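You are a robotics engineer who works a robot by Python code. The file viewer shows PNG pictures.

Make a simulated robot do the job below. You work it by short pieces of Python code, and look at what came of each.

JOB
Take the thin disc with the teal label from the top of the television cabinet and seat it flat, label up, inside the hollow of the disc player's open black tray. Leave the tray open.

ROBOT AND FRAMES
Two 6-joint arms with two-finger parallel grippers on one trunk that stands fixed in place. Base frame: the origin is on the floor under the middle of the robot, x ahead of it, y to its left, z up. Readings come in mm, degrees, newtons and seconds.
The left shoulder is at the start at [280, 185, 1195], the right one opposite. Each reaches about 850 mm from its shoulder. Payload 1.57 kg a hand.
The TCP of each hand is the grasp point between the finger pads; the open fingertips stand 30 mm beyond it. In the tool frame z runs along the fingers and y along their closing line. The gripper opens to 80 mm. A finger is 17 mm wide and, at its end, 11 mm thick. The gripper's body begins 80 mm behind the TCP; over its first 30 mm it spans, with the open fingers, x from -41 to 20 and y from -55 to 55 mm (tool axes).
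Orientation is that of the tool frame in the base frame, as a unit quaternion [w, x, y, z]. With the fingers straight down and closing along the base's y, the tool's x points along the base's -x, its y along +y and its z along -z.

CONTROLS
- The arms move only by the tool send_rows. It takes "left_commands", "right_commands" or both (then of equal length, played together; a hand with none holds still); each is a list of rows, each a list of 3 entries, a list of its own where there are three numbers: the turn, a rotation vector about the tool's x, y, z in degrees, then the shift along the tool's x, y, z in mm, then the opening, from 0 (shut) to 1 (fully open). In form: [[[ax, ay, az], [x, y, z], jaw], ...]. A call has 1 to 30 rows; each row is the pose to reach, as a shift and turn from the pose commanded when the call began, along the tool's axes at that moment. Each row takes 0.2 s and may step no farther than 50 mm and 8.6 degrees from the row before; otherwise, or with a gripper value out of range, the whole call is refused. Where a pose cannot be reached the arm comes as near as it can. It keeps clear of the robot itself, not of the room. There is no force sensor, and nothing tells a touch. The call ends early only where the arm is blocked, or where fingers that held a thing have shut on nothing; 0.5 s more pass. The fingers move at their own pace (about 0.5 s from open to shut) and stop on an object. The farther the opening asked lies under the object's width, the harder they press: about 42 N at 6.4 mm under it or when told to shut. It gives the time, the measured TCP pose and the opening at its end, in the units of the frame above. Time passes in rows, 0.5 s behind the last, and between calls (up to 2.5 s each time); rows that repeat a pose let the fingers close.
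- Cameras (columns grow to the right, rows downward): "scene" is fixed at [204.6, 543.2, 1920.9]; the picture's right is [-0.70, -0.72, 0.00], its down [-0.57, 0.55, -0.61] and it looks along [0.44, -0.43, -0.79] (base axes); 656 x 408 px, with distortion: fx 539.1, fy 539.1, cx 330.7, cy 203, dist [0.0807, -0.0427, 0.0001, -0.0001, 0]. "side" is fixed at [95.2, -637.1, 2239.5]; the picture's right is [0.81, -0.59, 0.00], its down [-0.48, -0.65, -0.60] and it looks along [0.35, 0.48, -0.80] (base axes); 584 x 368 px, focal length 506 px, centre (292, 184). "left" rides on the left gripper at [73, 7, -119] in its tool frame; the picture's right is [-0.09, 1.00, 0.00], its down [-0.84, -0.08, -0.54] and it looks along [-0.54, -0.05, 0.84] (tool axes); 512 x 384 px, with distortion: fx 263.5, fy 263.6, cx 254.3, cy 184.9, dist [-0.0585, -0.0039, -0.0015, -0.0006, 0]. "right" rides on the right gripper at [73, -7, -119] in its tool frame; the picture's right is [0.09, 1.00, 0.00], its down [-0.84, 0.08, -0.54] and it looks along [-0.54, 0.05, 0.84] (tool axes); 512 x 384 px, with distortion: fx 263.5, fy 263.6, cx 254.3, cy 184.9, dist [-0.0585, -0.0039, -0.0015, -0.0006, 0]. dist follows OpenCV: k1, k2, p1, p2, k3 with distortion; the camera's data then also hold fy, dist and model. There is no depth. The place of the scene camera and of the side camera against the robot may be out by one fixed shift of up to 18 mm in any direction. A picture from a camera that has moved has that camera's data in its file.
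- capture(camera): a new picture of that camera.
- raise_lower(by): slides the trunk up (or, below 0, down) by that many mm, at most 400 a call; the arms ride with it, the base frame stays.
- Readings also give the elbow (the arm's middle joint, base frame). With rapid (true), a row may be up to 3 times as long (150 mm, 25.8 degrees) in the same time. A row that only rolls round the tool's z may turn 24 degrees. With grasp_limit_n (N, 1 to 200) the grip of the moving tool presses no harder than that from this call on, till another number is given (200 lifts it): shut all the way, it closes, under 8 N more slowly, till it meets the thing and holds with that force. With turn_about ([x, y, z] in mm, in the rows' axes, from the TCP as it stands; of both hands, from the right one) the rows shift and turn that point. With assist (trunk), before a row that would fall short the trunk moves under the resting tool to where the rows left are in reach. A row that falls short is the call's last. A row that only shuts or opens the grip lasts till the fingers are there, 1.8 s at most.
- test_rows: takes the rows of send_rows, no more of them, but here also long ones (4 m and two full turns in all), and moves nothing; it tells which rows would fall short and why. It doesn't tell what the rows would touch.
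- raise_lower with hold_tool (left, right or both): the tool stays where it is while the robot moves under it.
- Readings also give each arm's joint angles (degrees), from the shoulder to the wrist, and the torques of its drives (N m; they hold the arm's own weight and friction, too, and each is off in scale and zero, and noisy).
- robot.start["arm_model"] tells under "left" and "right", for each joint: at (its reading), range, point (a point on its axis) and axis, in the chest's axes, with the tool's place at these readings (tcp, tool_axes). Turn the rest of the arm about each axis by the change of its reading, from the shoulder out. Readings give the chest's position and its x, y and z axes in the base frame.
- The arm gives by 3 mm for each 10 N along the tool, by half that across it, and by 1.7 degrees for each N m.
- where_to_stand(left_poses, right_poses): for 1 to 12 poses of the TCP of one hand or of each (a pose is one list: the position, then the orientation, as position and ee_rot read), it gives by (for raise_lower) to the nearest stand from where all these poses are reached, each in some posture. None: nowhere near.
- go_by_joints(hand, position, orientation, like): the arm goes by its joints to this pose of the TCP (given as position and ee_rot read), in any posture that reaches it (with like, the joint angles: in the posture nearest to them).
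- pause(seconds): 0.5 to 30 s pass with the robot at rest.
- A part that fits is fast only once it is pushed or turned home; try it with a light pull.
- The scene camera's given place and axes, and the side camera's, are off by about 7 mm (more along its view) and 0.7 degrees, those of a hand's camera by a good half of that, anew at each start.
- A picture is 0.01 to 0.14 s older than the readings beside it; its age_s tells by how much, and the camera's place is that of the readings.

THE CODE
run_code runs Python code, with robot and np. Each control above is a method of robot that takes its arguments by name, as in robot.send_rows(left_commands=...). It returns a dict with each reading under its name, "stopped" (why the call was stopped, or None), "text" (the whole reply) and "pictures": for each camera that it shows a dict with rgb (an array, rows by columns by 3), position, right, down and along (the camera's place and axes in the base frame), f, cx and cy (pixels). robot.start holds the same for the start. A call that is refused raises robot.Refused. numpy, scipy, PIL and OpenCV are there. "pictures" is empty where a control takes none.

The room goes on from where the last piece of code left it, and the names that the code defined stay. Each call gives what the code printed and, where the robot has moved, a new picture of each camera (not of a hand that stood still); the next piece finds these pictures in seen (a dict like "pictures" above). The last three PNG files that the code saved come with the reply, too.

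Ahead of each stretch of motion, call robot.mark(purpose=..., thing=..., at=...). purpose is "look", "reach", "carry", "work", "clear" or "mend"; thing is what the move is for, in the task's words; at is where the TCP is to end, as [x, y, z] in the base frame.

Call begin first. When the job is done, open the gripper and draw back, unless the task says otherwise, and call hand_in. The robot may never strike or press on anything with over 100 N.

Request:
begin()

```text
The code runs in /workdir/runs/start0.
t: 0.0
left_position: [525.6, 308.1, 1237.4]
left_ee_rot: [0.001, 0.0, 1.0, 0.0]
left_gripper_width: 80.4
left_joint angles: [26.8, -8.3, 0.0, 117.5, 0.0, 70.8, -26.8]
left_joint torques: [0.19, -4.25, 0.32, -5.74, -0.05, -0.01, 0.04]
left_elbow: [268.0, 179.8, 1524.5]
right_position: [584.6, -171.0, 1157.2]
right_ee_rot: [0.0, 0.0, 1.0, 0.0]
right_gripper_width: 79.8
right_joint angles: [-2.7, 1.9, 0.0, 123.4, 0.0, 54.7, 2.7]
right_joint torques: [-0.3, -6.59, 0.61, -5.94, -0.01, -0.13, 0.06]
right_elbow: [325.2, -183.9, 1523.4]
trunk travel left (down, up): [-790.0, 200.0]
chest position: [279.4, -0.1, 1195.4]
chest axes: [[1.0, 0.0, -0.0001], [0.0, 1.0, 0.0], [0.0001, 0.0, 1.0]]
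at 0 s; pictures: scene, right, left, side
```

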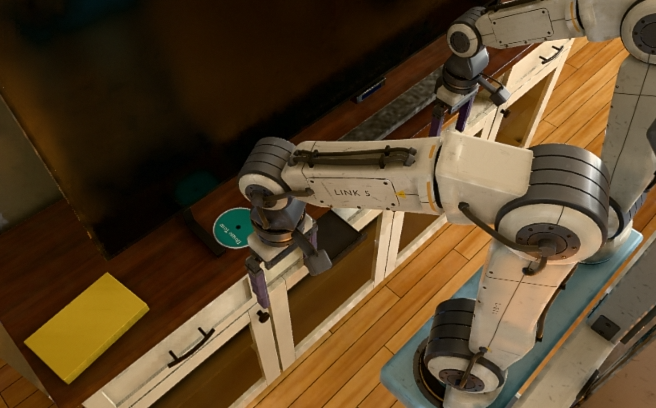

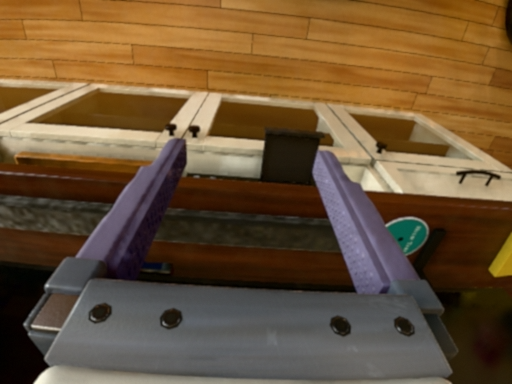

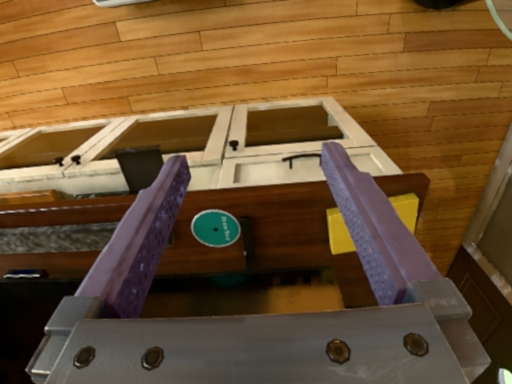

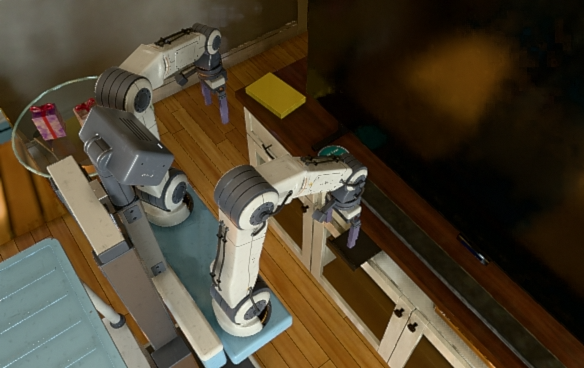

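```python
import cv2, json
from PIL import Image
P=robot.start['pictures']
for k,v in P.items():
    print(k,{a:(b if a!='rgb' else b.shape) for a,b in v.items()})
print(robot.start['arm_model'])
print(robot.start.keys())
def crop(p,x0,y0,x1,y1,s,name,gam=1.0):
    im=p['rgb'][y0:y1,x0:x1]
    im=(255*(im/255.)**gam).astype(np.uint8)
    im=cv2.resize(im,None,fx=s,fy=s,interpolation=cv2.INTER_CUBIC)
    Image.fromarray(im).save(name)
crop(P['scene'],170,160,410,310,5,'a.png',0.65)
crop(P['left'],80,120,300,300,5,'b.png',0.65)
crop(P['right'],230,100,470,300,5,'c.png',0.65)
```

```text
scene {'position': array([ 204.6,  543.2, 1920.9]), 'right': array([-0.6965, -0.7175,  0.    ]), 'down': array([-0.5683,  0.5517, -0.6104]), 'along': array([ 0.438 , -0.4252, -0.7921]), 'f': 539.1, 'cx': 330.7, 'cy': 203.0, 'fy': 539.1, 'dist': array([ 0.0807, -0.0427,  0.0001, -0.0001,  0.    ]), 'model': 'radial', 'age_s': 0.047, 'rgb': (408, 656, 3)}
right {'position': array([ 510.7, -179.2, 1277. ]), 'right': array([-9.230e-02,  9.957e-01,  1.000e-04]), 'down': array([0.8373, 0.0775, 0.5413]), 'along': array([ 0.539 ,  0.05  , -0.8409]), 'f': 263.5, 'cx': 254.3, 'cy': 184.9, 'fy': 263.6, 'dist': array([-0.0585, -0.0039, -0.0015, -0.0006,  0.    ]), 'model': 'radial', 'age_s': 0.042, 'rgb': (384, 512, 3)}
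left {'position': array([ 450.5,  317. , 1356.4]), 'right': array([9.290e-02, 9.956e-01, 7.000e-04]), 'down': array([ 0.8364, -0.0784,  0.5424]), 'along': array([ 0.5401, -0.0498, -0.8401]), 'f': 263.5, 'cx': 254.3, 'cy': 184.9, 'fy': 263.6, 'dist': array([-0.0585, -0.0039, -0.0015, -0.0006,  0.    ]), 'model': 'radial', 'age_s': 0.036, 'rgb': (384, 512, 3)}
side {'position': array([  95.2, -637.1, 2239.5]), 'right': array([ 0.8051, -0.5931,  0.    ]), 'down': array([-0.4752, -0.645 , -0.5984]), 'along': array([ 0.3549,  0.4818, -0.8012]), 'f': 505.5, 'cx': 292.0, 'cy': 184.0, 'age_s': 0.017, 'rgb': (368, 584, 3)}
{'left': {'at': [26.85, -8.3, 0.0, 117.52, -0.01, 70.77, -26.85], 'range': [[-112.0, 112.0], [-18.0, 155.0], [0.0, 0.0], [2.0, 147.0], [-164.0, 164.0], [-115.0, 115.0], [-172.0, 172.0]], 'point': [[-0.1, 185.0, -99.9], [-0.1, 185.0, 0.1], [-12.8, 178.6, 97.7], [-11.1, 179.4, 330.4], [77.9, 224.5, 333.2], [244.8, 309.0, 268.0], [244.8, 309.0, 198.0]], 'axis': [[-0.0001, 0.0, 1.0], [-0.4516, 0.8922, 0.0], [0.0, 0.0, 0.0], [-0.4516, 0.8922, 0.0], [-0.8425, -0.4264, 0.3292], [-0.4516, 0.8922, 0.0001], [-0.0001, -0.0001, 1.0]], 'slides': [False, False, False, False, False, False, False], 'tcp': [244.9, 309.0, 43.0], 'tool_axes': [[-1.0, 0.0001, -0.0001], [0.0001, 1.0, 0.0001], [0.0001, 0.0001, -1.0]]}, 'right': {'at': [-2.72, 1.92, 0.0, 123.37, -0.01, 54.72, 2.71], 'range': [[-112.0, 112.0], [-18.0, 155.0], [0.0, 0.0], [2.0, 147.0], [-164.0, 164.0], [-115.0, 115.0], [-172.0, 172.0]], 'point': [[-0.1, -185.0, -99.9], [-0.1, -185.0, 0.1], [3.2, -184.9, 98.6], [46.3, -182.8, 327.3], [142.8, -178.2, 302.4], [304.4, -170.6, 188.0], [304.4, -170.6, 118.0]], 'axis': [[0.0001, 0.0, -1.0], [-0.0474, 0.9989, 0.0], [0.0, 0.0, 0.0], [-0.0474, 0.9989, 0.0], [0.8154, 0.0387, -0.5777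], [-0.0474, 0.9989, -0.0001], [-0.0002, -0.0001, -1.0]], 'slides': [False, False, False, False, False, False, False], 'tcp': [304.3, -170.6, -37.0], 'tool_axes': [[-1.0, -0.0002, 0.0002], [-0.0002, 1.0, -0.0001], [-0.0002, -0.0001, -1.0]]}}
dict_keys(['stopped', 'text', 't', 'left_position', 'left_ee_rot', 'left_gripper_width', 'left_joint angles', 'left_joint torques', 'left_elbow', 'right_position', 'right_ee_rot', 'right_gripper_width', 'right_joint angles', 'right_joint torques', 'right_elbow', 'trunk travel left (down, up)', 'chest position', 'chest axes', 'pictures', 'arm_model'])
at 0 s; pictures: a.png, b.png, c.png
```

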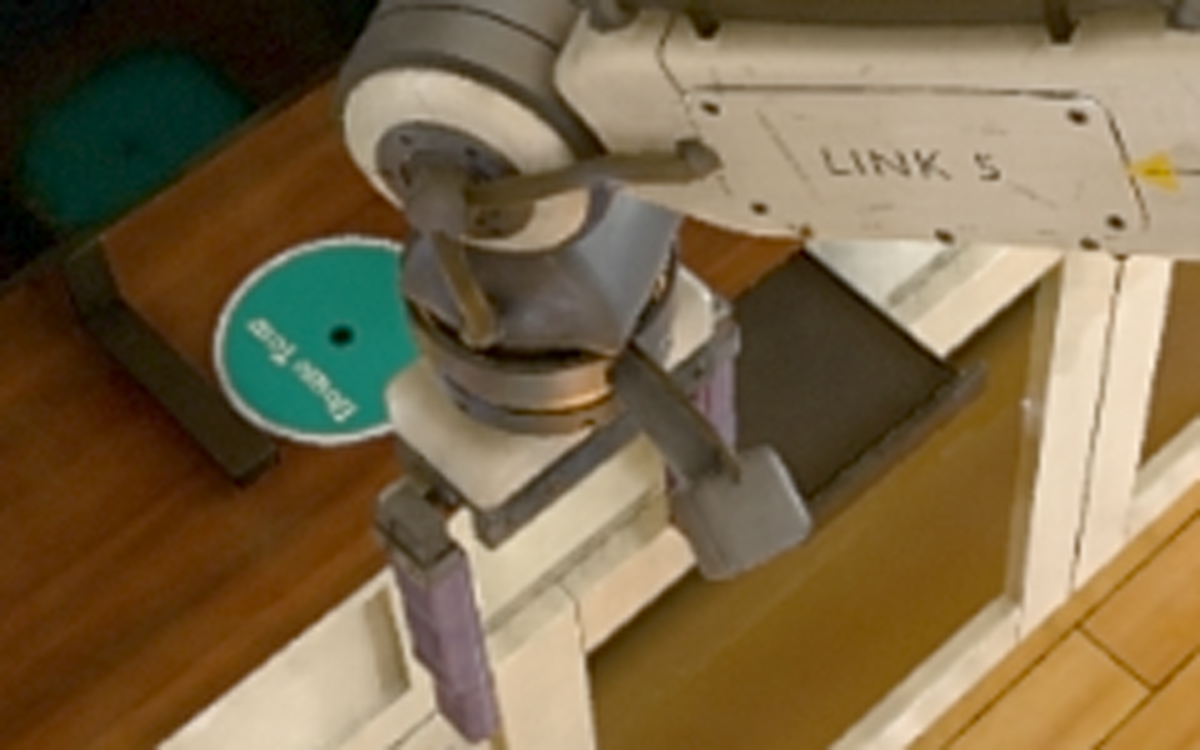

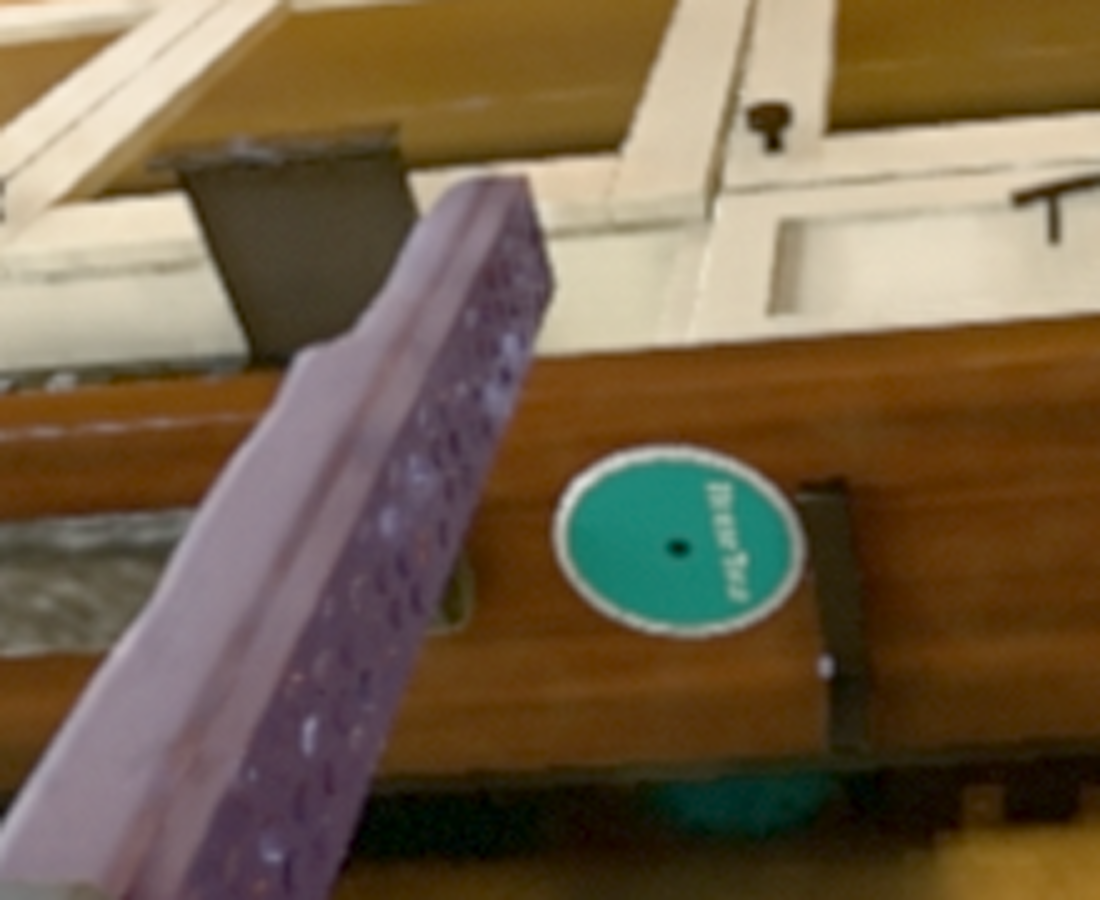

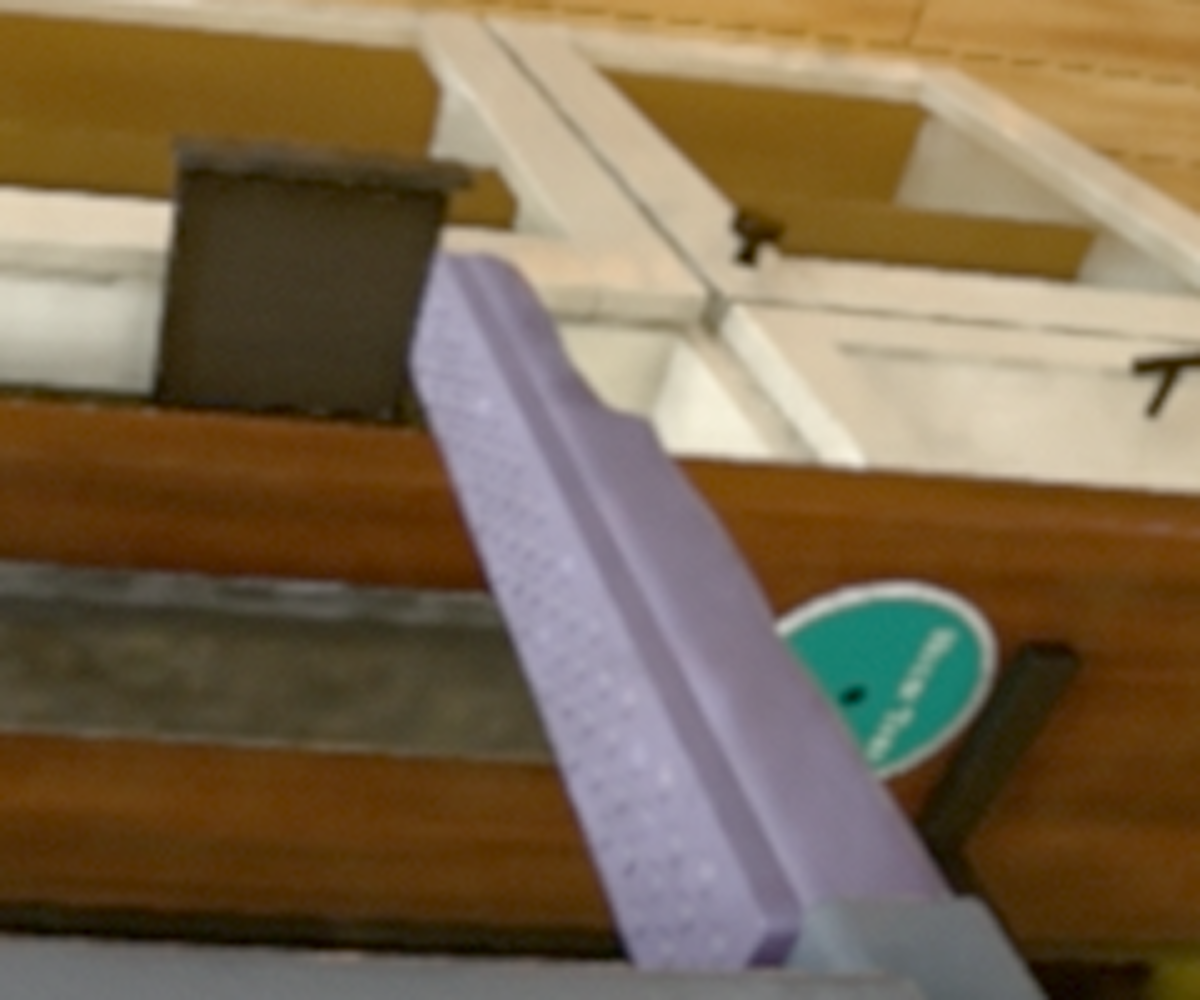

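```python
def K_(p): return np.array([[p['f'],0,p['cx']],[0,p.get('fy',p['f']),p['cy']],[0,0,1.]])
def D_(p): return np.array(p.get('dist',np.zeros(5)),float)
def Rm(p): return np.array([p['right'],p['down'],p['along']]).T
def ray(p,uv):
    n=cv2.undistortPointsIter(np.array([[uv]],float),K_(p),D_(p),None,None,(3,100,1e-9))[0,0]
    d=Rm(p)@np.array([n[0],n[1],1]); return np.array(p['position'],float),d/np.linalg.norm(d)
def proj(p,X):
    X=np.atleast_2d(X).astype(float); c=(X-p['position'])@Rm(p)
    return cv2.projectPoints(c,np.zeros(3),np.zeros(3),K_(p),D_(p))[0][:,0]
def tri(obs):
    A=np.zeros((3,3));b=np.zeros(3)
    for p,uv in obs:
        o,d=ray(p,uv);M=np.eye(3)-np.outer(d,d);A+=M;b+=M@o
    X=np.linalg.solve(A,b)
    return X.round(1),[(proj(p,X)[0]-uv).round(1) for p,uv in obs]
def onz(p,uv,z):
    o,d=ray(p,uv);return (o+d*(z-o[2])/d[2]).round(1)
print(tri([(P['scene'],(238,226.6)),(P['left'],(215.4,229.2)),(P['right'],(400,238.4))]))
print(tri([(P['left'],(215.4,229.2)),(P['right'],(400,238.4))]))
crop(P['side'],280,120,440,300,6,'a.png',0.6)
crop(P['right'],240,115,340,200,12,'b.png',0.5)
crop(P['left'],100,135,190,205,12,'c.png',0.5)
```

```text
(array([891.5, 181.1, 861.2]), [array([1.4, 0.1]), array([ 1.3, -0.2]), array([-0.4,  1. ])])
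(array([887.6, 178.9, 864.1]), [array([-0. , -0.6]), array([-0. ,  0.6])])
at 0 s; pictures: a.png, b.png, c.png
```

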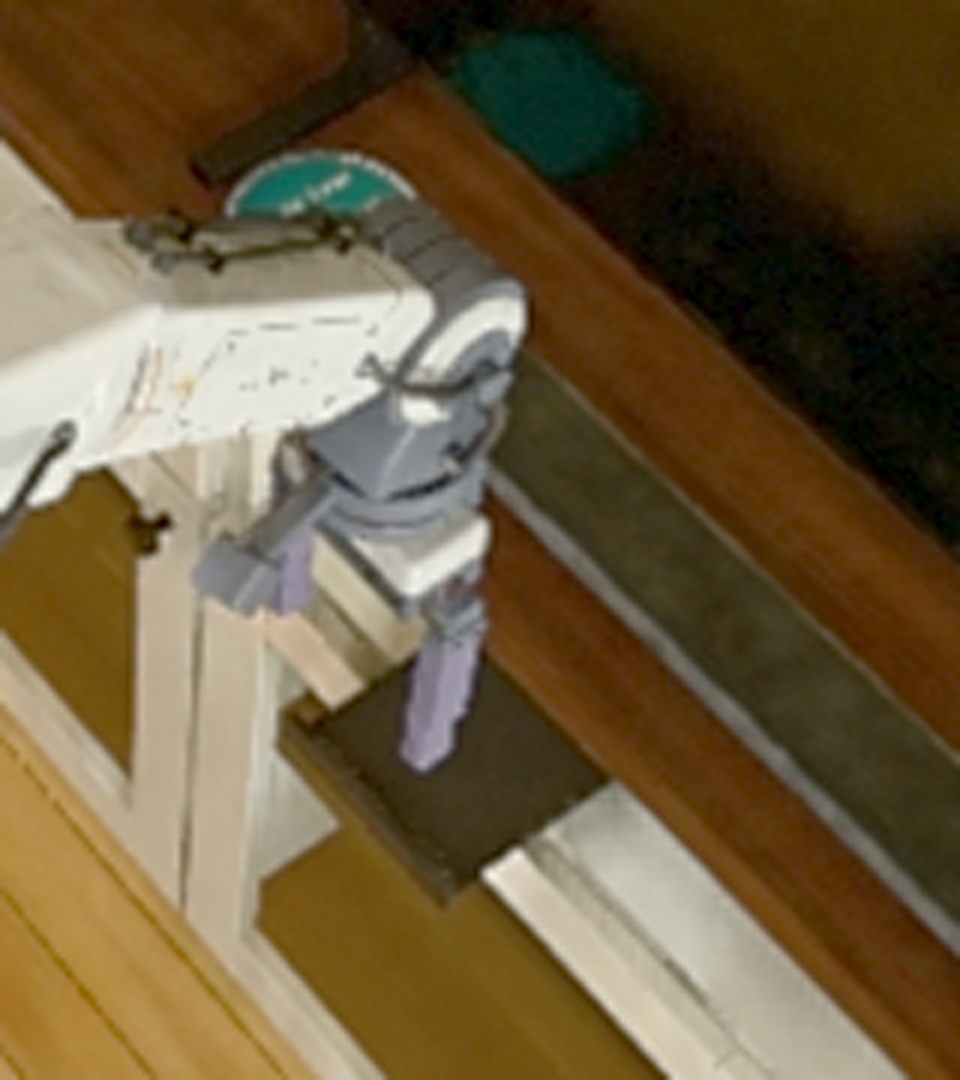

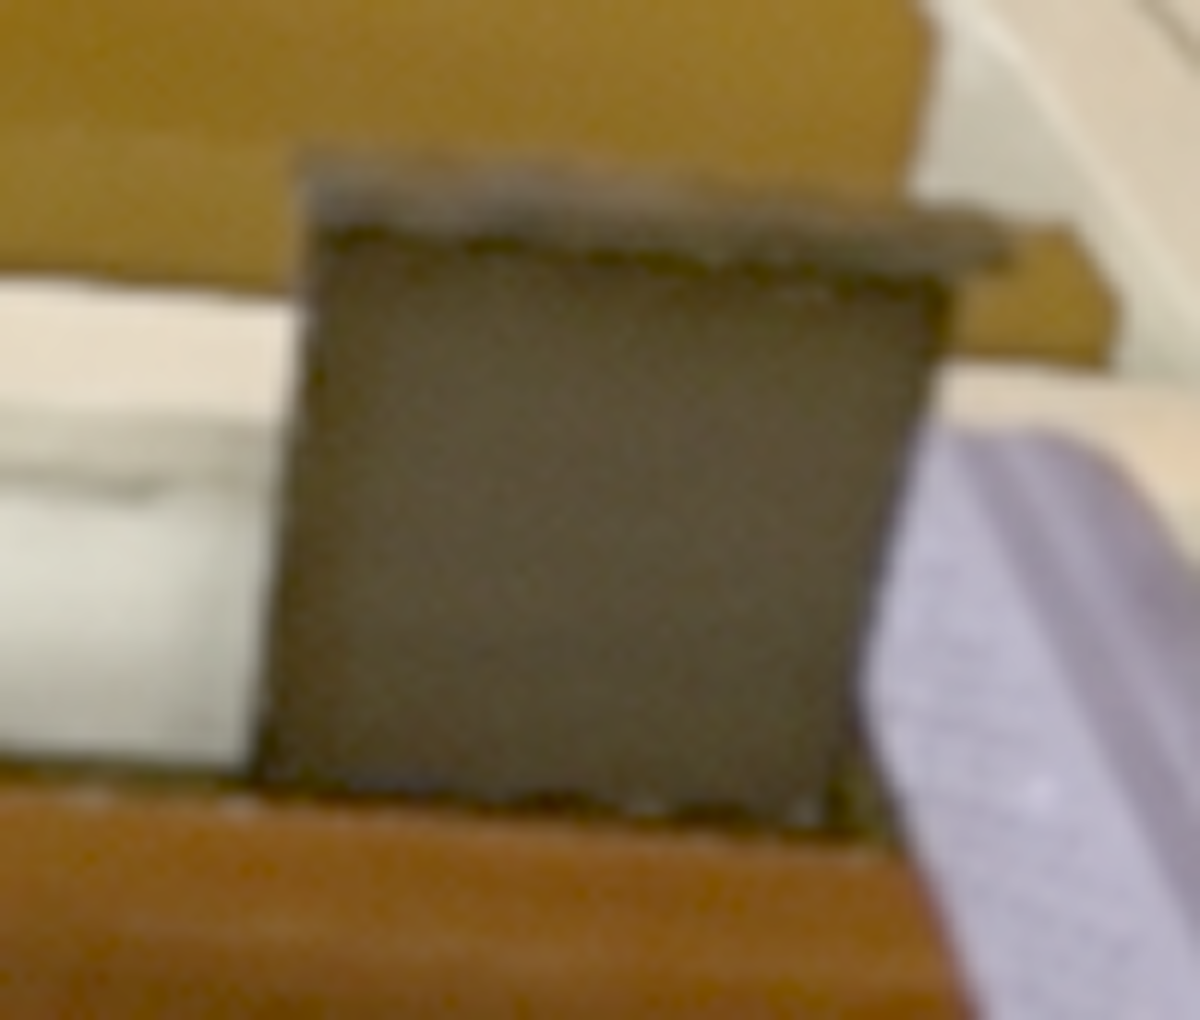

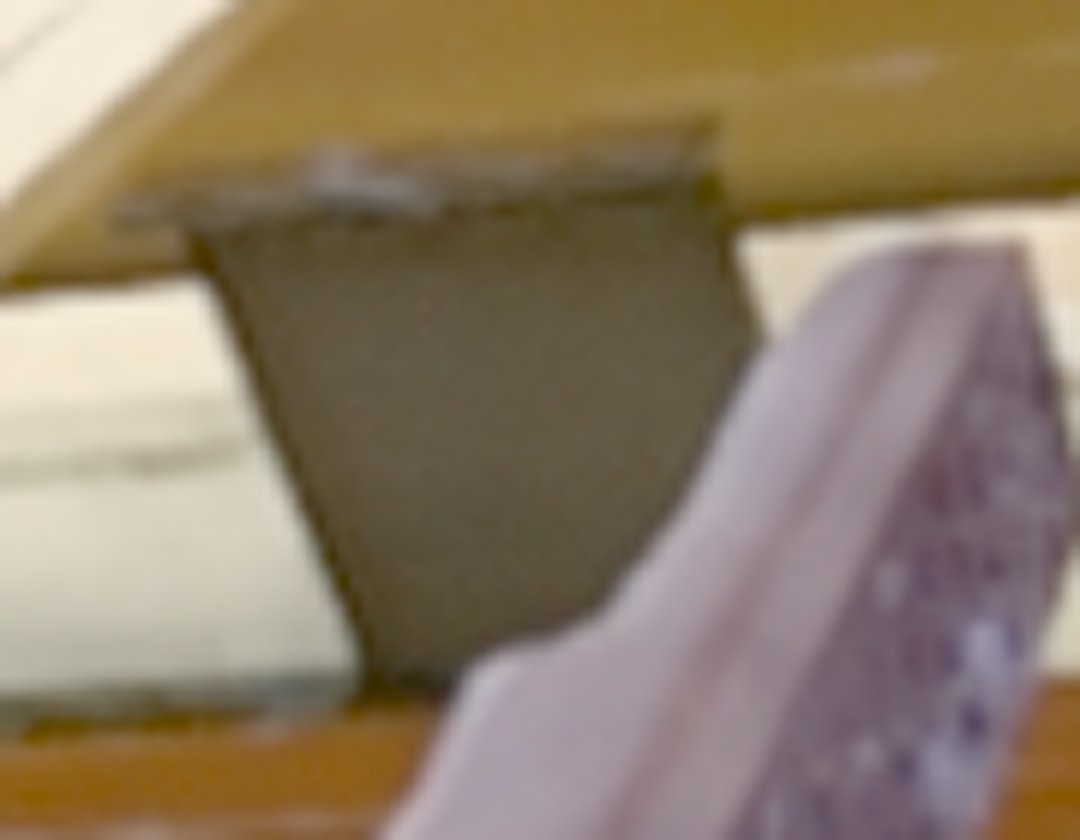

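```python
print(tri([(P['left'],(115,154.1)),(P['right'],(265.4,134.5))]))
print(tri([(P['left'],(160,150.8)),(P['right'],(318.7,138.7))]))
print(tri([(P['left'],(115,154.1)),(P['right'],(265.4,134.5)),(P['scene'],(170+960/5-.4,160+372/5-.4)),(P['side'],(280+462/6-.4,120+885/6-.4))]))
def ortho(p,z,x0,x1,y0,y1,s=2,gam=.7,grid=50):
    xs=np.arange(x1,x0,-1/s);ys=np.arange(y1,y0,-1/s)
    X,Y=np.meshgrid(xs,ys,indexing='ij')
    pts=np.stack([X.ravel(),Y.ravel(),np.full(X.size,z)],1)
    c=(pts-p['position'])@Rm(p); a=c[:,0]/c[:,2]; b=c[:,1]/c[:,2]; r2=a*a+b*b; d=D_(p)
    k=1+d[0]*r2+d[1]*r2*r2
    u=(a*k+2*d[2]*a*b+d[3]*(r2+2*a*a))*p['f']+p['cx']; v=(b*k+d[2]*(r2+2*b*b)+2*d[3]*a*b)*p.get('fy',p['f'])+p['cy']
    u[(c[:,2]<=0)|(r2>3)]=-10
    im=cv2.remap(p['rgb'],u.reshape(X.shape).astype(np.float32),v.reshape(X.shape).astype(np.float32),cv2.INTER_CUBIC)
    im=(255*(np.clip(im,0,255)/255.)**gam).astype(np.uint8)
    if grid:
        for x in range(int(np.ceil(x0/grid))*grid,int(x1),grid):
            r=int((x1-x)*s);cv2.line(im,(0,r),(im.shape[1],r),(120,120,255),1);cv2.putText(im,str(x),(2,r-2),0,.4,(255,255,0))
        for y in range(int(np.ceil(y0/grid))*grid,int(y1),grid):
            r=int((y1-y)*s);cv2.line(im,(r,0),(r,im.shape[0]),(120,120,255),1);cv2.putText(im,str(y),(r+2,10),0,.4,(255,255,0))
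    return im
ims=[ortho(P[k],863,580,1080,-150,400,1.3) for k in ['scene','side','left','right']]
Image.fromarray(np.vstack([np.hstack(ims[:2]),np.hstack(ims[2:])])).save('a.png')
crop(P['scene'],0,0,656,408,2,'b.png',0.55)
crop(P['side'],0,0,584,368,2,'c.png',0.55)
```

```text
(array([ 754.9, -128.6,  656.7]), [array([0.1, 0.6]), array([ 0. , -0.7])])
(array([757.7,   8.6, 651.6]), [array([-0. , -0.2]), array([-0. ,  0.2])])
(array([ 754.3, -120.2,  667.9]), [array([1.1, 1.8]), array([3.6, 1.1]), array([ 2.3, -0.2]), array([0.4, 2.2])])
at 0 s; pictures: a.png, b.png, c.png
```

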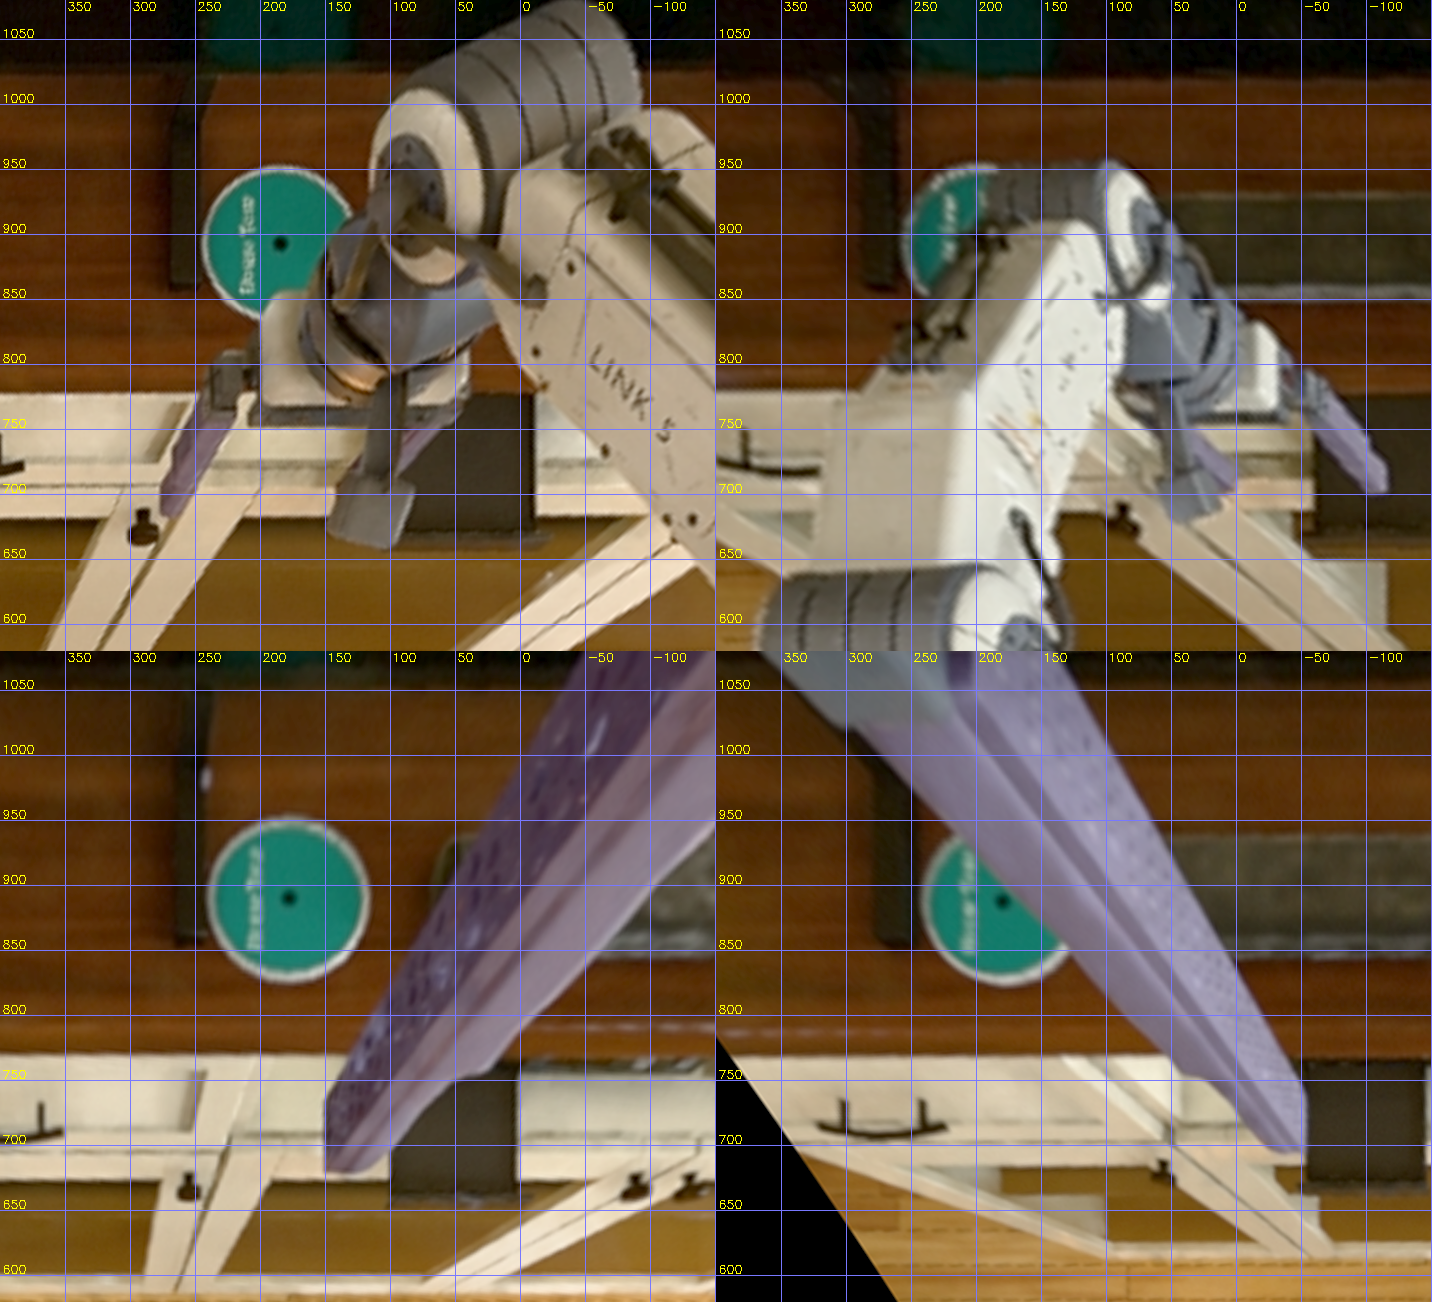

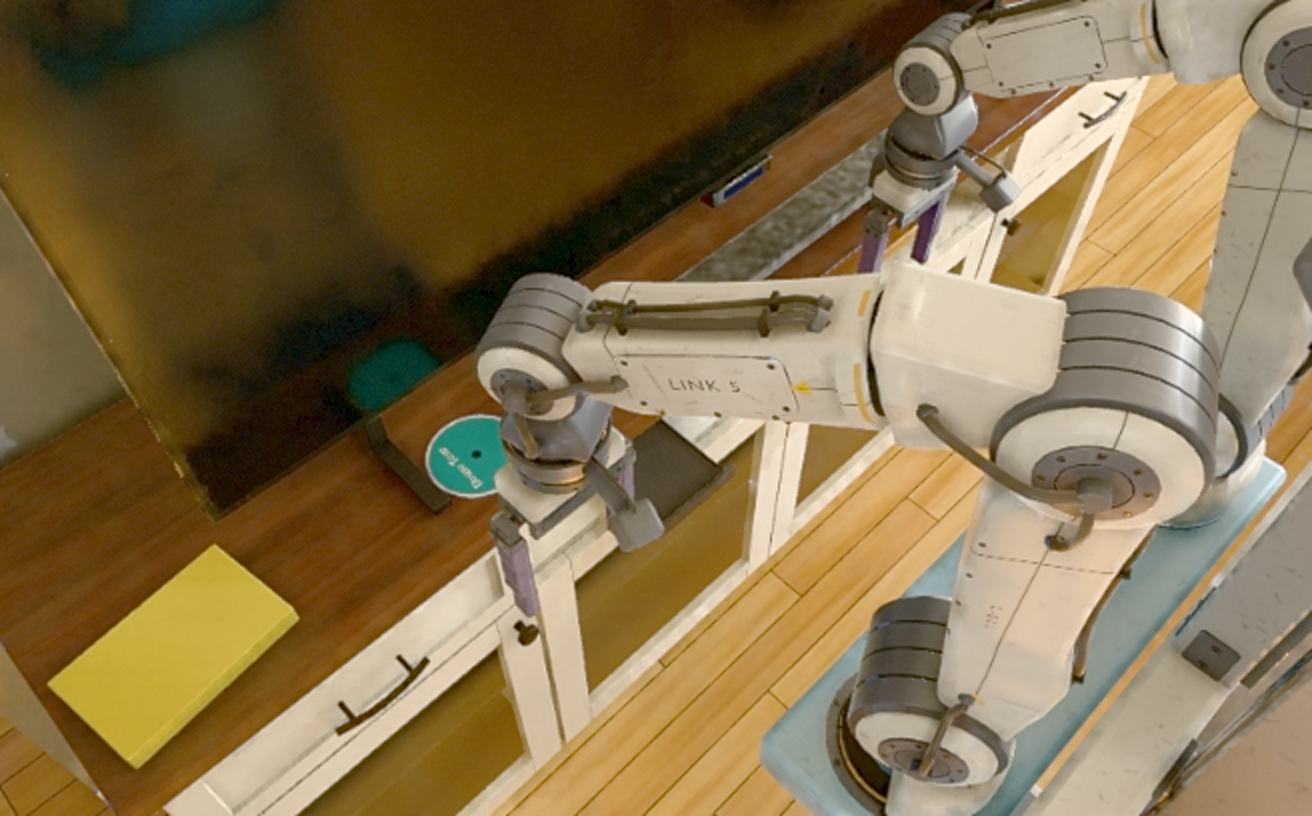

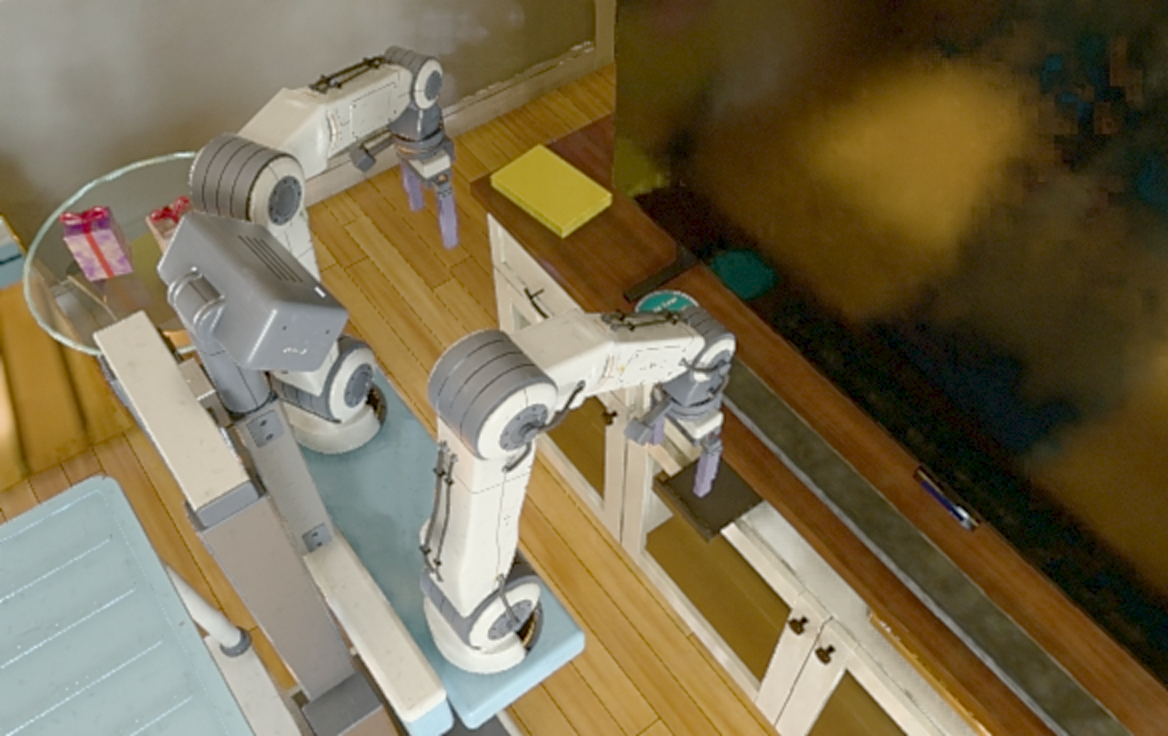

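```python
from scipy.spatial.transform import Rotation as Ro, Slerp
from scipy.optimize import least_squares
AM=robot.start['arm_model']
def fk(q,chest,h='left'):
    m=AM[h];R=np.eye(3);t=np.zeros(3)
    for i in range(7):
        a=np.array(m['axis'][i]);
        if np.linalg.norm(a)<.5: continue
        r=Ro.from_rotvec(a/np.linalg.norm(a)*np.radians(q[i]-m['at'][i])).as_matrix();p=np.array(m['point'][i])
        t=t+R@(p-r@p);R=R@r
    return R@np.array(m['tcp'])+t+chest,R@np.array(m['tool_axes']).T
def ik(p,R,chest,q0,h='left'):
    idx=[0,1,3,4,5,6]
    def f(x):
        q=np.zeros(7);q[idx]=x;pp,RR=fk(q,chest,h)
        return np.r_[pp-p,200*Ro.from_matrix(RR@R.T).as_rotvec()]
    s=least_squares(f,np.array(q0,float)[idx]);q=np.zeros(7);q[idx]=s.x
    return q.round(1),round(s.cost,3)
def ori(pitch,yaw=0,roll=0):
    # fingers along +x, closing line vertical, camera on the left
    R0=np.array([[0,1,0],[0,0,1],[1,0,0.]]).T
    return Ro.from_euler('ZYX',[yaw,pitch,roll],degrees=True).as_matrix()@R0
def quat(R):
    q=Ro.from_matrix(R).as_quat();return [float(q[3]),float(q[0]),float(q[1]),float(q[2])]
def Rq(q): return Ro.from_quat([q[1],q[2],q[3],q[0]]).as_matrix()
keys=[([820,180,950],50,0),([878,180,893],50,0),([800,180,893],50,0),([710,180,864],0,0),([750,180,864],0,0),([670,150,885],5,-5),([660,0,760],15,-25),([770,-40,700],18,-20),([760,-40,700],45,-20),([765,-60,700],18,0)]
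for dz in [0,-150,-220,-300]:
    print(dz)
    for p,pi,ya in keys: print('  ',p,pi,ya,*ik(np.array(p),ori(pi,ya),np.array([279.4,0,1195.4+dz]),[0,60,0,110,0,-50,90]))
print(robot.where_to_stand(left_poses=[list(p)+quat(ori(pi,ya)) for p,pi,ya in keys])['text'])
```

```text
0
   [820, 180, 950] 50 0 [ -0.7  48.4   0.  112.9   1.3 -21.4 -90.6] 0.0
   [878, 180, 893] 50 0 [ -0.6  61.9   0.   94.9   1.4 -16.8 -90.8] 0.0
   [800, 180, 893] 50 0 [ -0.8  56.5   0.  114.1   0.9 -30.6 -90.2] 0.0
   [710, 180, 864] 0 0 [  -1.4   94.8    0.   116.     1.6 -120.8  -89.2] 0.0
   [750, 180, 864] 0 0 [  -1.2   92.4    0.   110.6    1.3 -113.   -89.5] 0.0
   [670, 150, 885] 5 -5 [  -5.3   91.6    0.   128.3    0.3 -124.8  270.2] 0.0
   [660, 0, 760] 15 -25 [ -26.9  102.2    0.   106.3    1.9 -103.5  270.9] 0.0
   [770, -40, 700] 18 -20 [-27.7 107.6   0.   74.5   7.6 -74.1 270.3] 0.0
   [760, -40, 700] 45 -20 [-27.2  91.9   0.   86.2   7.5 -43.1 269.7] 0.0
   [765, -60, 700] 18 0 [-42.  108.9   0.   65.   43.6 -67.5 -94.4] 0.0
-150
   [820, 180, 950] 50 0 [ -0.7  27.    0.  112.8 -68.1   0.5 -21.4] 0.0
   [878, 180, 893] 50 0 [  -0.6   41.2    0.    99.8   22.1   -1.1 -111.6] 0.0
   [800, 180, 893] 50 0 [ -0.7  32.3   0.  119.1   2.4 -11.4 -91.8] 0.0
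   [710, 180, 864] 0 0 [  -1.4   68.1    0.   141.4    1.6 -119.4  -89.2] 0.0
   [750, 180, 864] 0 0 [  -1.2   65.5    0.   134.9    1.2 -110.3  -89.6] 0.0
   [670, 150, 885] 5 -5 [  -5.3   63.2    0.   152.5    0.3 -120.7  270.2] 0.0
   [660, 0, 760] 15 -25 [ -26.9   76.9    0.   134.6    1.9 -106.5  271. ] 0.0
   [770, -40, 700] 18 -20 [-27.7  80.8   0.  106.8   7.4 -79.5 271. ] 0.0
   [760, -40, 700] 45 -20 [-27.2  66.    0.  109.6   7.9 -40.6 269.2] 0.0
   [765, -60, 700] 18 0 [-42.   81.2   0.   98.8  42.  -72.  -90. ] 0.0
-220
   [820, 180, 950] 50 0 [ -0.7  19.7   0.  108.1  -2.2  12.2 -87.3] 0.0
   [878, 180, 893] 50 0 [ -0.6  33.5   0.   97.5  -2.6   9.  -87. ] 0.0
   [800, 180, 893] 50 0 [ -0.7  22.9   0.  116.8 -54.6   0.6 -34.9] 0.0
   [710, 180, 864] 0 0 [  -1.4   52.5    0.   149.6    1.5 -112.1  -89.4] 0.0
   [750, 180, 864] 0 0 [  -1.2   50.8    0.   142.3    1.2 -103.   -89.7] 0.0
   [670, 150, 885] 5 -5 [  -5.3   44.6    0.   159.8    0.3 -109.3  270.1] 0.0
   [660, 0, 760] 15 -25 [ -26.9   63.     0.   144.5    1.8 -102.4  270.9] 0.0
   [770, -40, 700] 18 -20 [-27.7  68.5   0.  116.8   7.5 -77.3 270.7] 0.0
   [760, -40, 700] 45 -20 [-27.2  54.    0.  115.9   8.9 -35.1 267.8] 0.0
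   [765, -60, 700] 18 0 [-42.   69.1   0.  108.8  42.5 -70.4 -91.5] 0.0
-300
   [820, 180, 950] 50 0 [ -0.7  14.1   0.   99.3  -1.   26.6 -88.5] 0.0
   [878, 180, 893] 50 0 [ -0.6  27.    0.   91.3  -1.1  21.7 -88.5] 0.0
   [800, 180, 893] 50 0 [ -0.7  14.7   0.  110.5  -1.9  14.8 -87.6] 0.0
   [710, 180, 864] 0 0 [ -1.4  31.4   0.  154.7   1.4 -96.1 -89.8] 0.0
   [750, 180, 864] 0 0 [ -1.2  32.2   0.  146.8   1.2 -89.  -90. ] 0.0
   [670, 150, 885] 5 -5 [ -5.3  18.2   0.  162.5   0.3 -85.8 270. ] 0.0
   [660, 0, 760] 15 -25 [-26.9  43.8   0.  152.4   1.8 -91.2 270.5] 0.0
   [770, -40, 700] 18 -20 [-27.7  53.9   0.  125.1   7.7 -71.  269.9] 0.0
   [760, -40, 700] 45 -20 [-27.2  40.7   0.  119.7  11.9 -25.6 264.4] 0.0
   [765, -60, 700] 18 0 [-42.   55.3   0.  116.7  44.1 -66.2 -95.8] 0.0
by: None
at 0 s; pictures: scene, side
```

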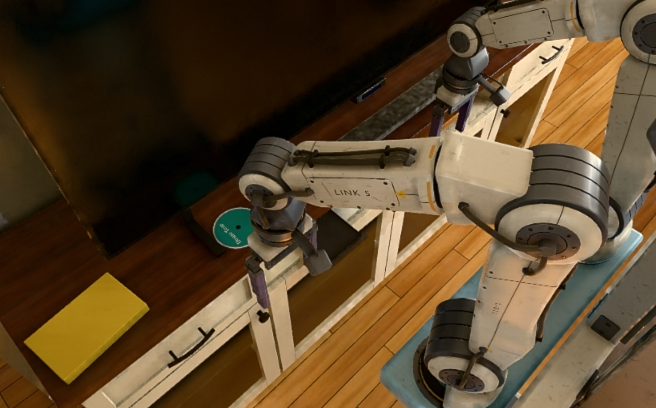

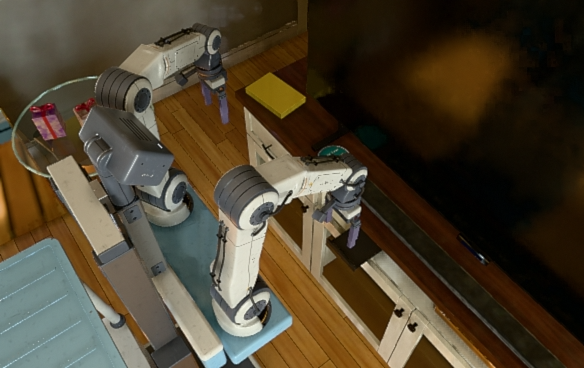

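```python
ch=np.array([279.4,0,1195.4])
keys=[([822,180,965],50,0),([878,180,893],50,0),([800,180,893],50,0),([718,180,880],10,0),([750,180,876],6,0),([720,120,905],15,-10),([665,30,880],22,-22),([665,0,760],22,-25),([770,-40,700],18,-20),([760,-40,700],45,-20)]
for p,pi,ya in keys: print('  ',p,pi,ya,*ik(np.array(p),ori(pi,ya),ch,[0,60,0,110,0,-50,-90]))
print(robot.where_to_stand(left_poses=[list(p)+quat(ori(pi,ya)) for p,pi,ya in keys])['text'])
q1,_=ik(np.array(keys[0][0]),ori(50),ch,[0,60,0,110,0,-50,-90]);q0=np.array(robot.start['left_joint angles'])
for s in np.linspace(0,1,11):
    p,R=fk(q0+(q1-q0)*s,ch);print(p.round(),(p+30*R[:,2]).round())
```

```text
[822, 180, 965] 50 0 [ -0.7  46.2   0.  113.1   1.4 -19.3 -90.8] 0.0
   [878, 180, 893] 50 0 [ -0.6  61.9   0.   94.9   1.4 -16.8 -90.8] 0.0
   [800, 180, 893] 50 0 [ -0.8  56.5   0.  114.1   0.9 -30.6 -90.2] 0.0
   [718, 180, 880] 10 0 [  -1.3   84.8    0.   124.8    1.4 -109.6  -89.3] 0.0
   [750, 180, 876] 6 0 [  -1.1   86.3    0.   117.1    1.2 -107.4  -89.5] 0.0
   [720, 120, 905] 15 -10 [  -6.8   76.2    0.   130.5   -3.1 -101.7  -91.4] 0.0
   [665, 30, 880] 22 -22 [-21.8  77.6   0.  133.8  -0.2 -99.4 -90.1] 0.0
   [665, 0, 760] 22 -25 [-26.2  97.2   0.  110.2   1.1 -95.4 -89.4] 0.0
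   [770, -40, 700] 18 -20 [-27.7 107.6   0.   74.5   7.6 -74.1 -89.7] 0.0
   [760, -40, 700] 45 -20 [-27.2  91.9   0.   86.2   7.5 -43.1 -90.3] 0.0
by: 0.0
[ 524.  309. 1239.] [ 524.  309. 1209.]
[ 567.  313. 1214.] [ 569.  314. 1184.]
[ 609.  312. 1188.] [ 613.  314. 1158.]
[ 648.  308. 1161.] [ 654.  309. 1132.]
[ 685.  298. 1134.] [ 693.  301. 1105.]
[ 719.  286. 1105.] [ 729.  288. 1077.]
[ 748.  269. 1077.] [ 760.  271. 1050.]
[ 774.  250. 1048.] [ 788.  252. 1022.]
[ 795.  228. 1020.] [811. 230. 995.]
[811. 205. 992.] [829. 206. 968.]
[822. 180. 965.] [841. 180. 942.]
at 0 s; pictures: scene, side
```

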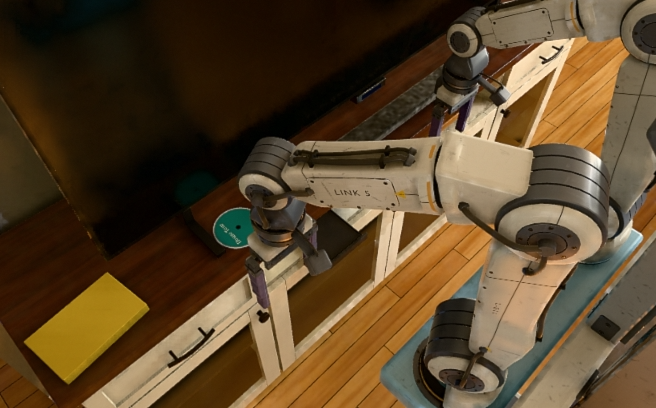

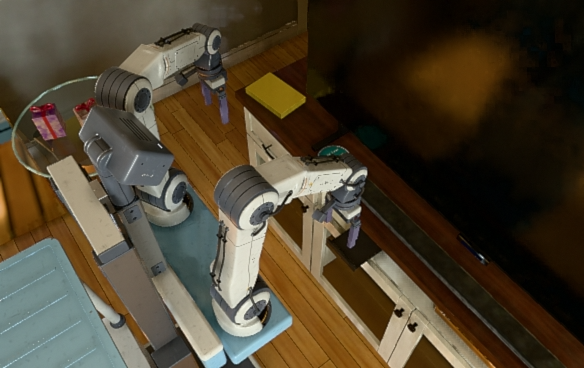

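```python
robot.mark(purpose='reach',thing='disc with the teal label',at=[822,180,965])
r=robot.go_by_joints(hand='left',position=[822,180,965],orientation=quat(ori(48)),like=[float(a) for a in q1])
print(r['text'])
cmd_p=np.array([822,180,965.]);cmd_R=ori(48)
```

```text
t: 2.7
left_position: [823.2, 180.8, 965.3]
left_ee_rot: [0.253, 0.66, 0.661, 0.253]
left_gripper_width: 80.4
left_joint angles: [-0.7, 46.4, 0.0, 114.5, 1.3, -22.7, -90.5]
left_joint torques: [0.39, -13.7, 0.24, -3.92, -0.14, -0.71, 0.0]
left_elbow: [544.1, 181.3, 1394.7]
right_position: [584.7, -171.0, 1157.1]
right_ee_rot: [0.0, 0.0, 1.0, 0.0]
right_gripper_width: 79.8
right_joint angles: [-2.7, 1.9, 0.0, 123.4, 0.0, 54.7, 2.7]
right_joint torques: [-0.4, -5.82, 0.69, -5.74, -0.01, -0.1, 0.05]
right_elbow: [328.9, -182.1, 1520.2]
trunk travel left (down, up): [-790.0, 200.0]
chest position: [279.4, -0.1, 1195.4]
chest axes: [[1.0, 0.0, -0.0001], [0.0, 1.0, 0.0], [0.0001, 0.0, 1.0]]
at 3 s; pictures: scene, left, side
```

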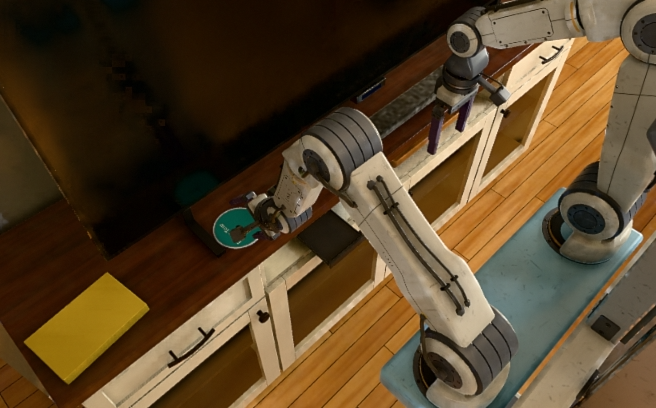

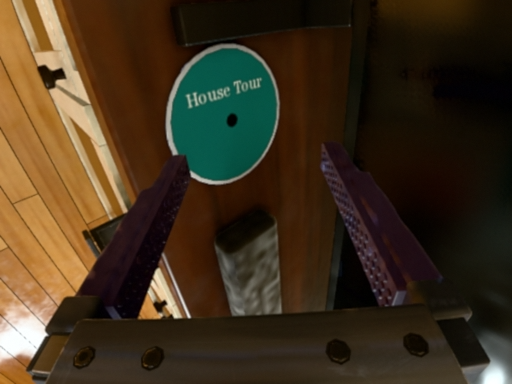

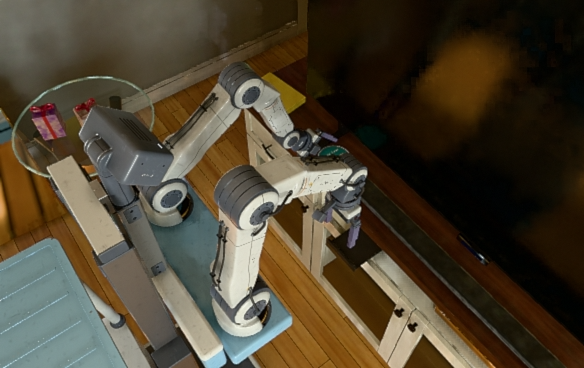

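```python
S1=dict(seen);r1=r
L=S1['left']
print(tri([(P['left'],(215.4,229.2)),(L,(232,120))]))
print(tri([(P['left'],(215.4,229.2)),(L,(232,120)),(P['right'],(400,238.4))]))
from scipy.ndimage import map_coordinates
def rim(p,c,z,n=90,r0=50,r1=70):
    # outer edge of the light rim
    g=p['rgb'].astype(float)[:,:,1:].mean(2);out=[]
    for a in np.linspace(0,2*np.pi,n,endpoint=False):
        rs=np.arange(r0,r1,.1);X=np.c_[c[0]+rs*np.cos(a),c[1]+rs*np.sin(a),np.full(len(rs),z)]
        uv=proj(p,X);v=map_coordinates(g,[uv[:,1],uv[:,0]],order=3);d=np.gradient(v);i=d.argmin()
        if v.max()>130 and 5<i<len(rs)-5: out.append(uv[i])
    return np.array(out)
def fitdisc(p,uvs,x0,R=60):
    rays=[ray(p,u) for u in uvs];o=rays[0][0];d=np.array([a[1] for a in rays])
    def f(x):
        X=o+d*((x[2]-o[2])/d[:,2])[:,None];return np.hypot(X[:,0]-x[0],X[:,1]-x[1])-R
    s=least_squares(f,x0,loss='soft_l1',f_scale=.5);return s.x.round(1),np.median(abs(s.fun)).round(2),len(uvs)
c=onz(L,(232,120),863);print(c)
print(fitdisc(L,rim(L,c,863),c))
print(fitdisc(P['left'],rim(P['left'],[889,178],863),c))
Image.fromarray(ortho(L,863,720,1050,20,320,3)).save('a.png')
crop(L,0,0,512,384,2.5,'b.png',.55)
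Rt=Rq(r['left_ee_rot']);pt=np.array(r['left_position'])
print((L['position']-pt)@Rt)
for X in [(8.5,40.2,30),(-8.5,40.2,30),(8.5,-40.2,30),(-8.5,-40.2,30)]: print(X,proj(L,pt+Rt@np.array(X)))
crop(P['left'],150,130,370,210,6,'c.png',.7)
```

```text
(array([864.2, 186.8, 891.6]), [array([ 0.2, -0.2]), array([0.6, 0.4])])
(array([884.8, 177.7, 865.5]), [array([-0.8, -1. ]), array([ 2.2, -1.8]), array([0.2, 0.2])])
[883.9 175.8 863. ]
(array([875.3, 180.8, 874. ]), np.float64(0.14), 64)
(array([878.6, 181. , 872.7]), np.float64(0.17), 30)
[  73.9541793     5.02914819 -120.11472446]
(8.5, 40.2, 30) [[321.79767422 136.98844303]]
(-8.5, 40.2, 30) [[320.61344848 161.65451317]]
(8.5, -40.2, 30) [[191.9126698  147.78666912]]
(-8.5, -40.2, 30) [[197.4835187  171.35984451]]
at 3 s; pictures: a.png, b.png, c.png
```

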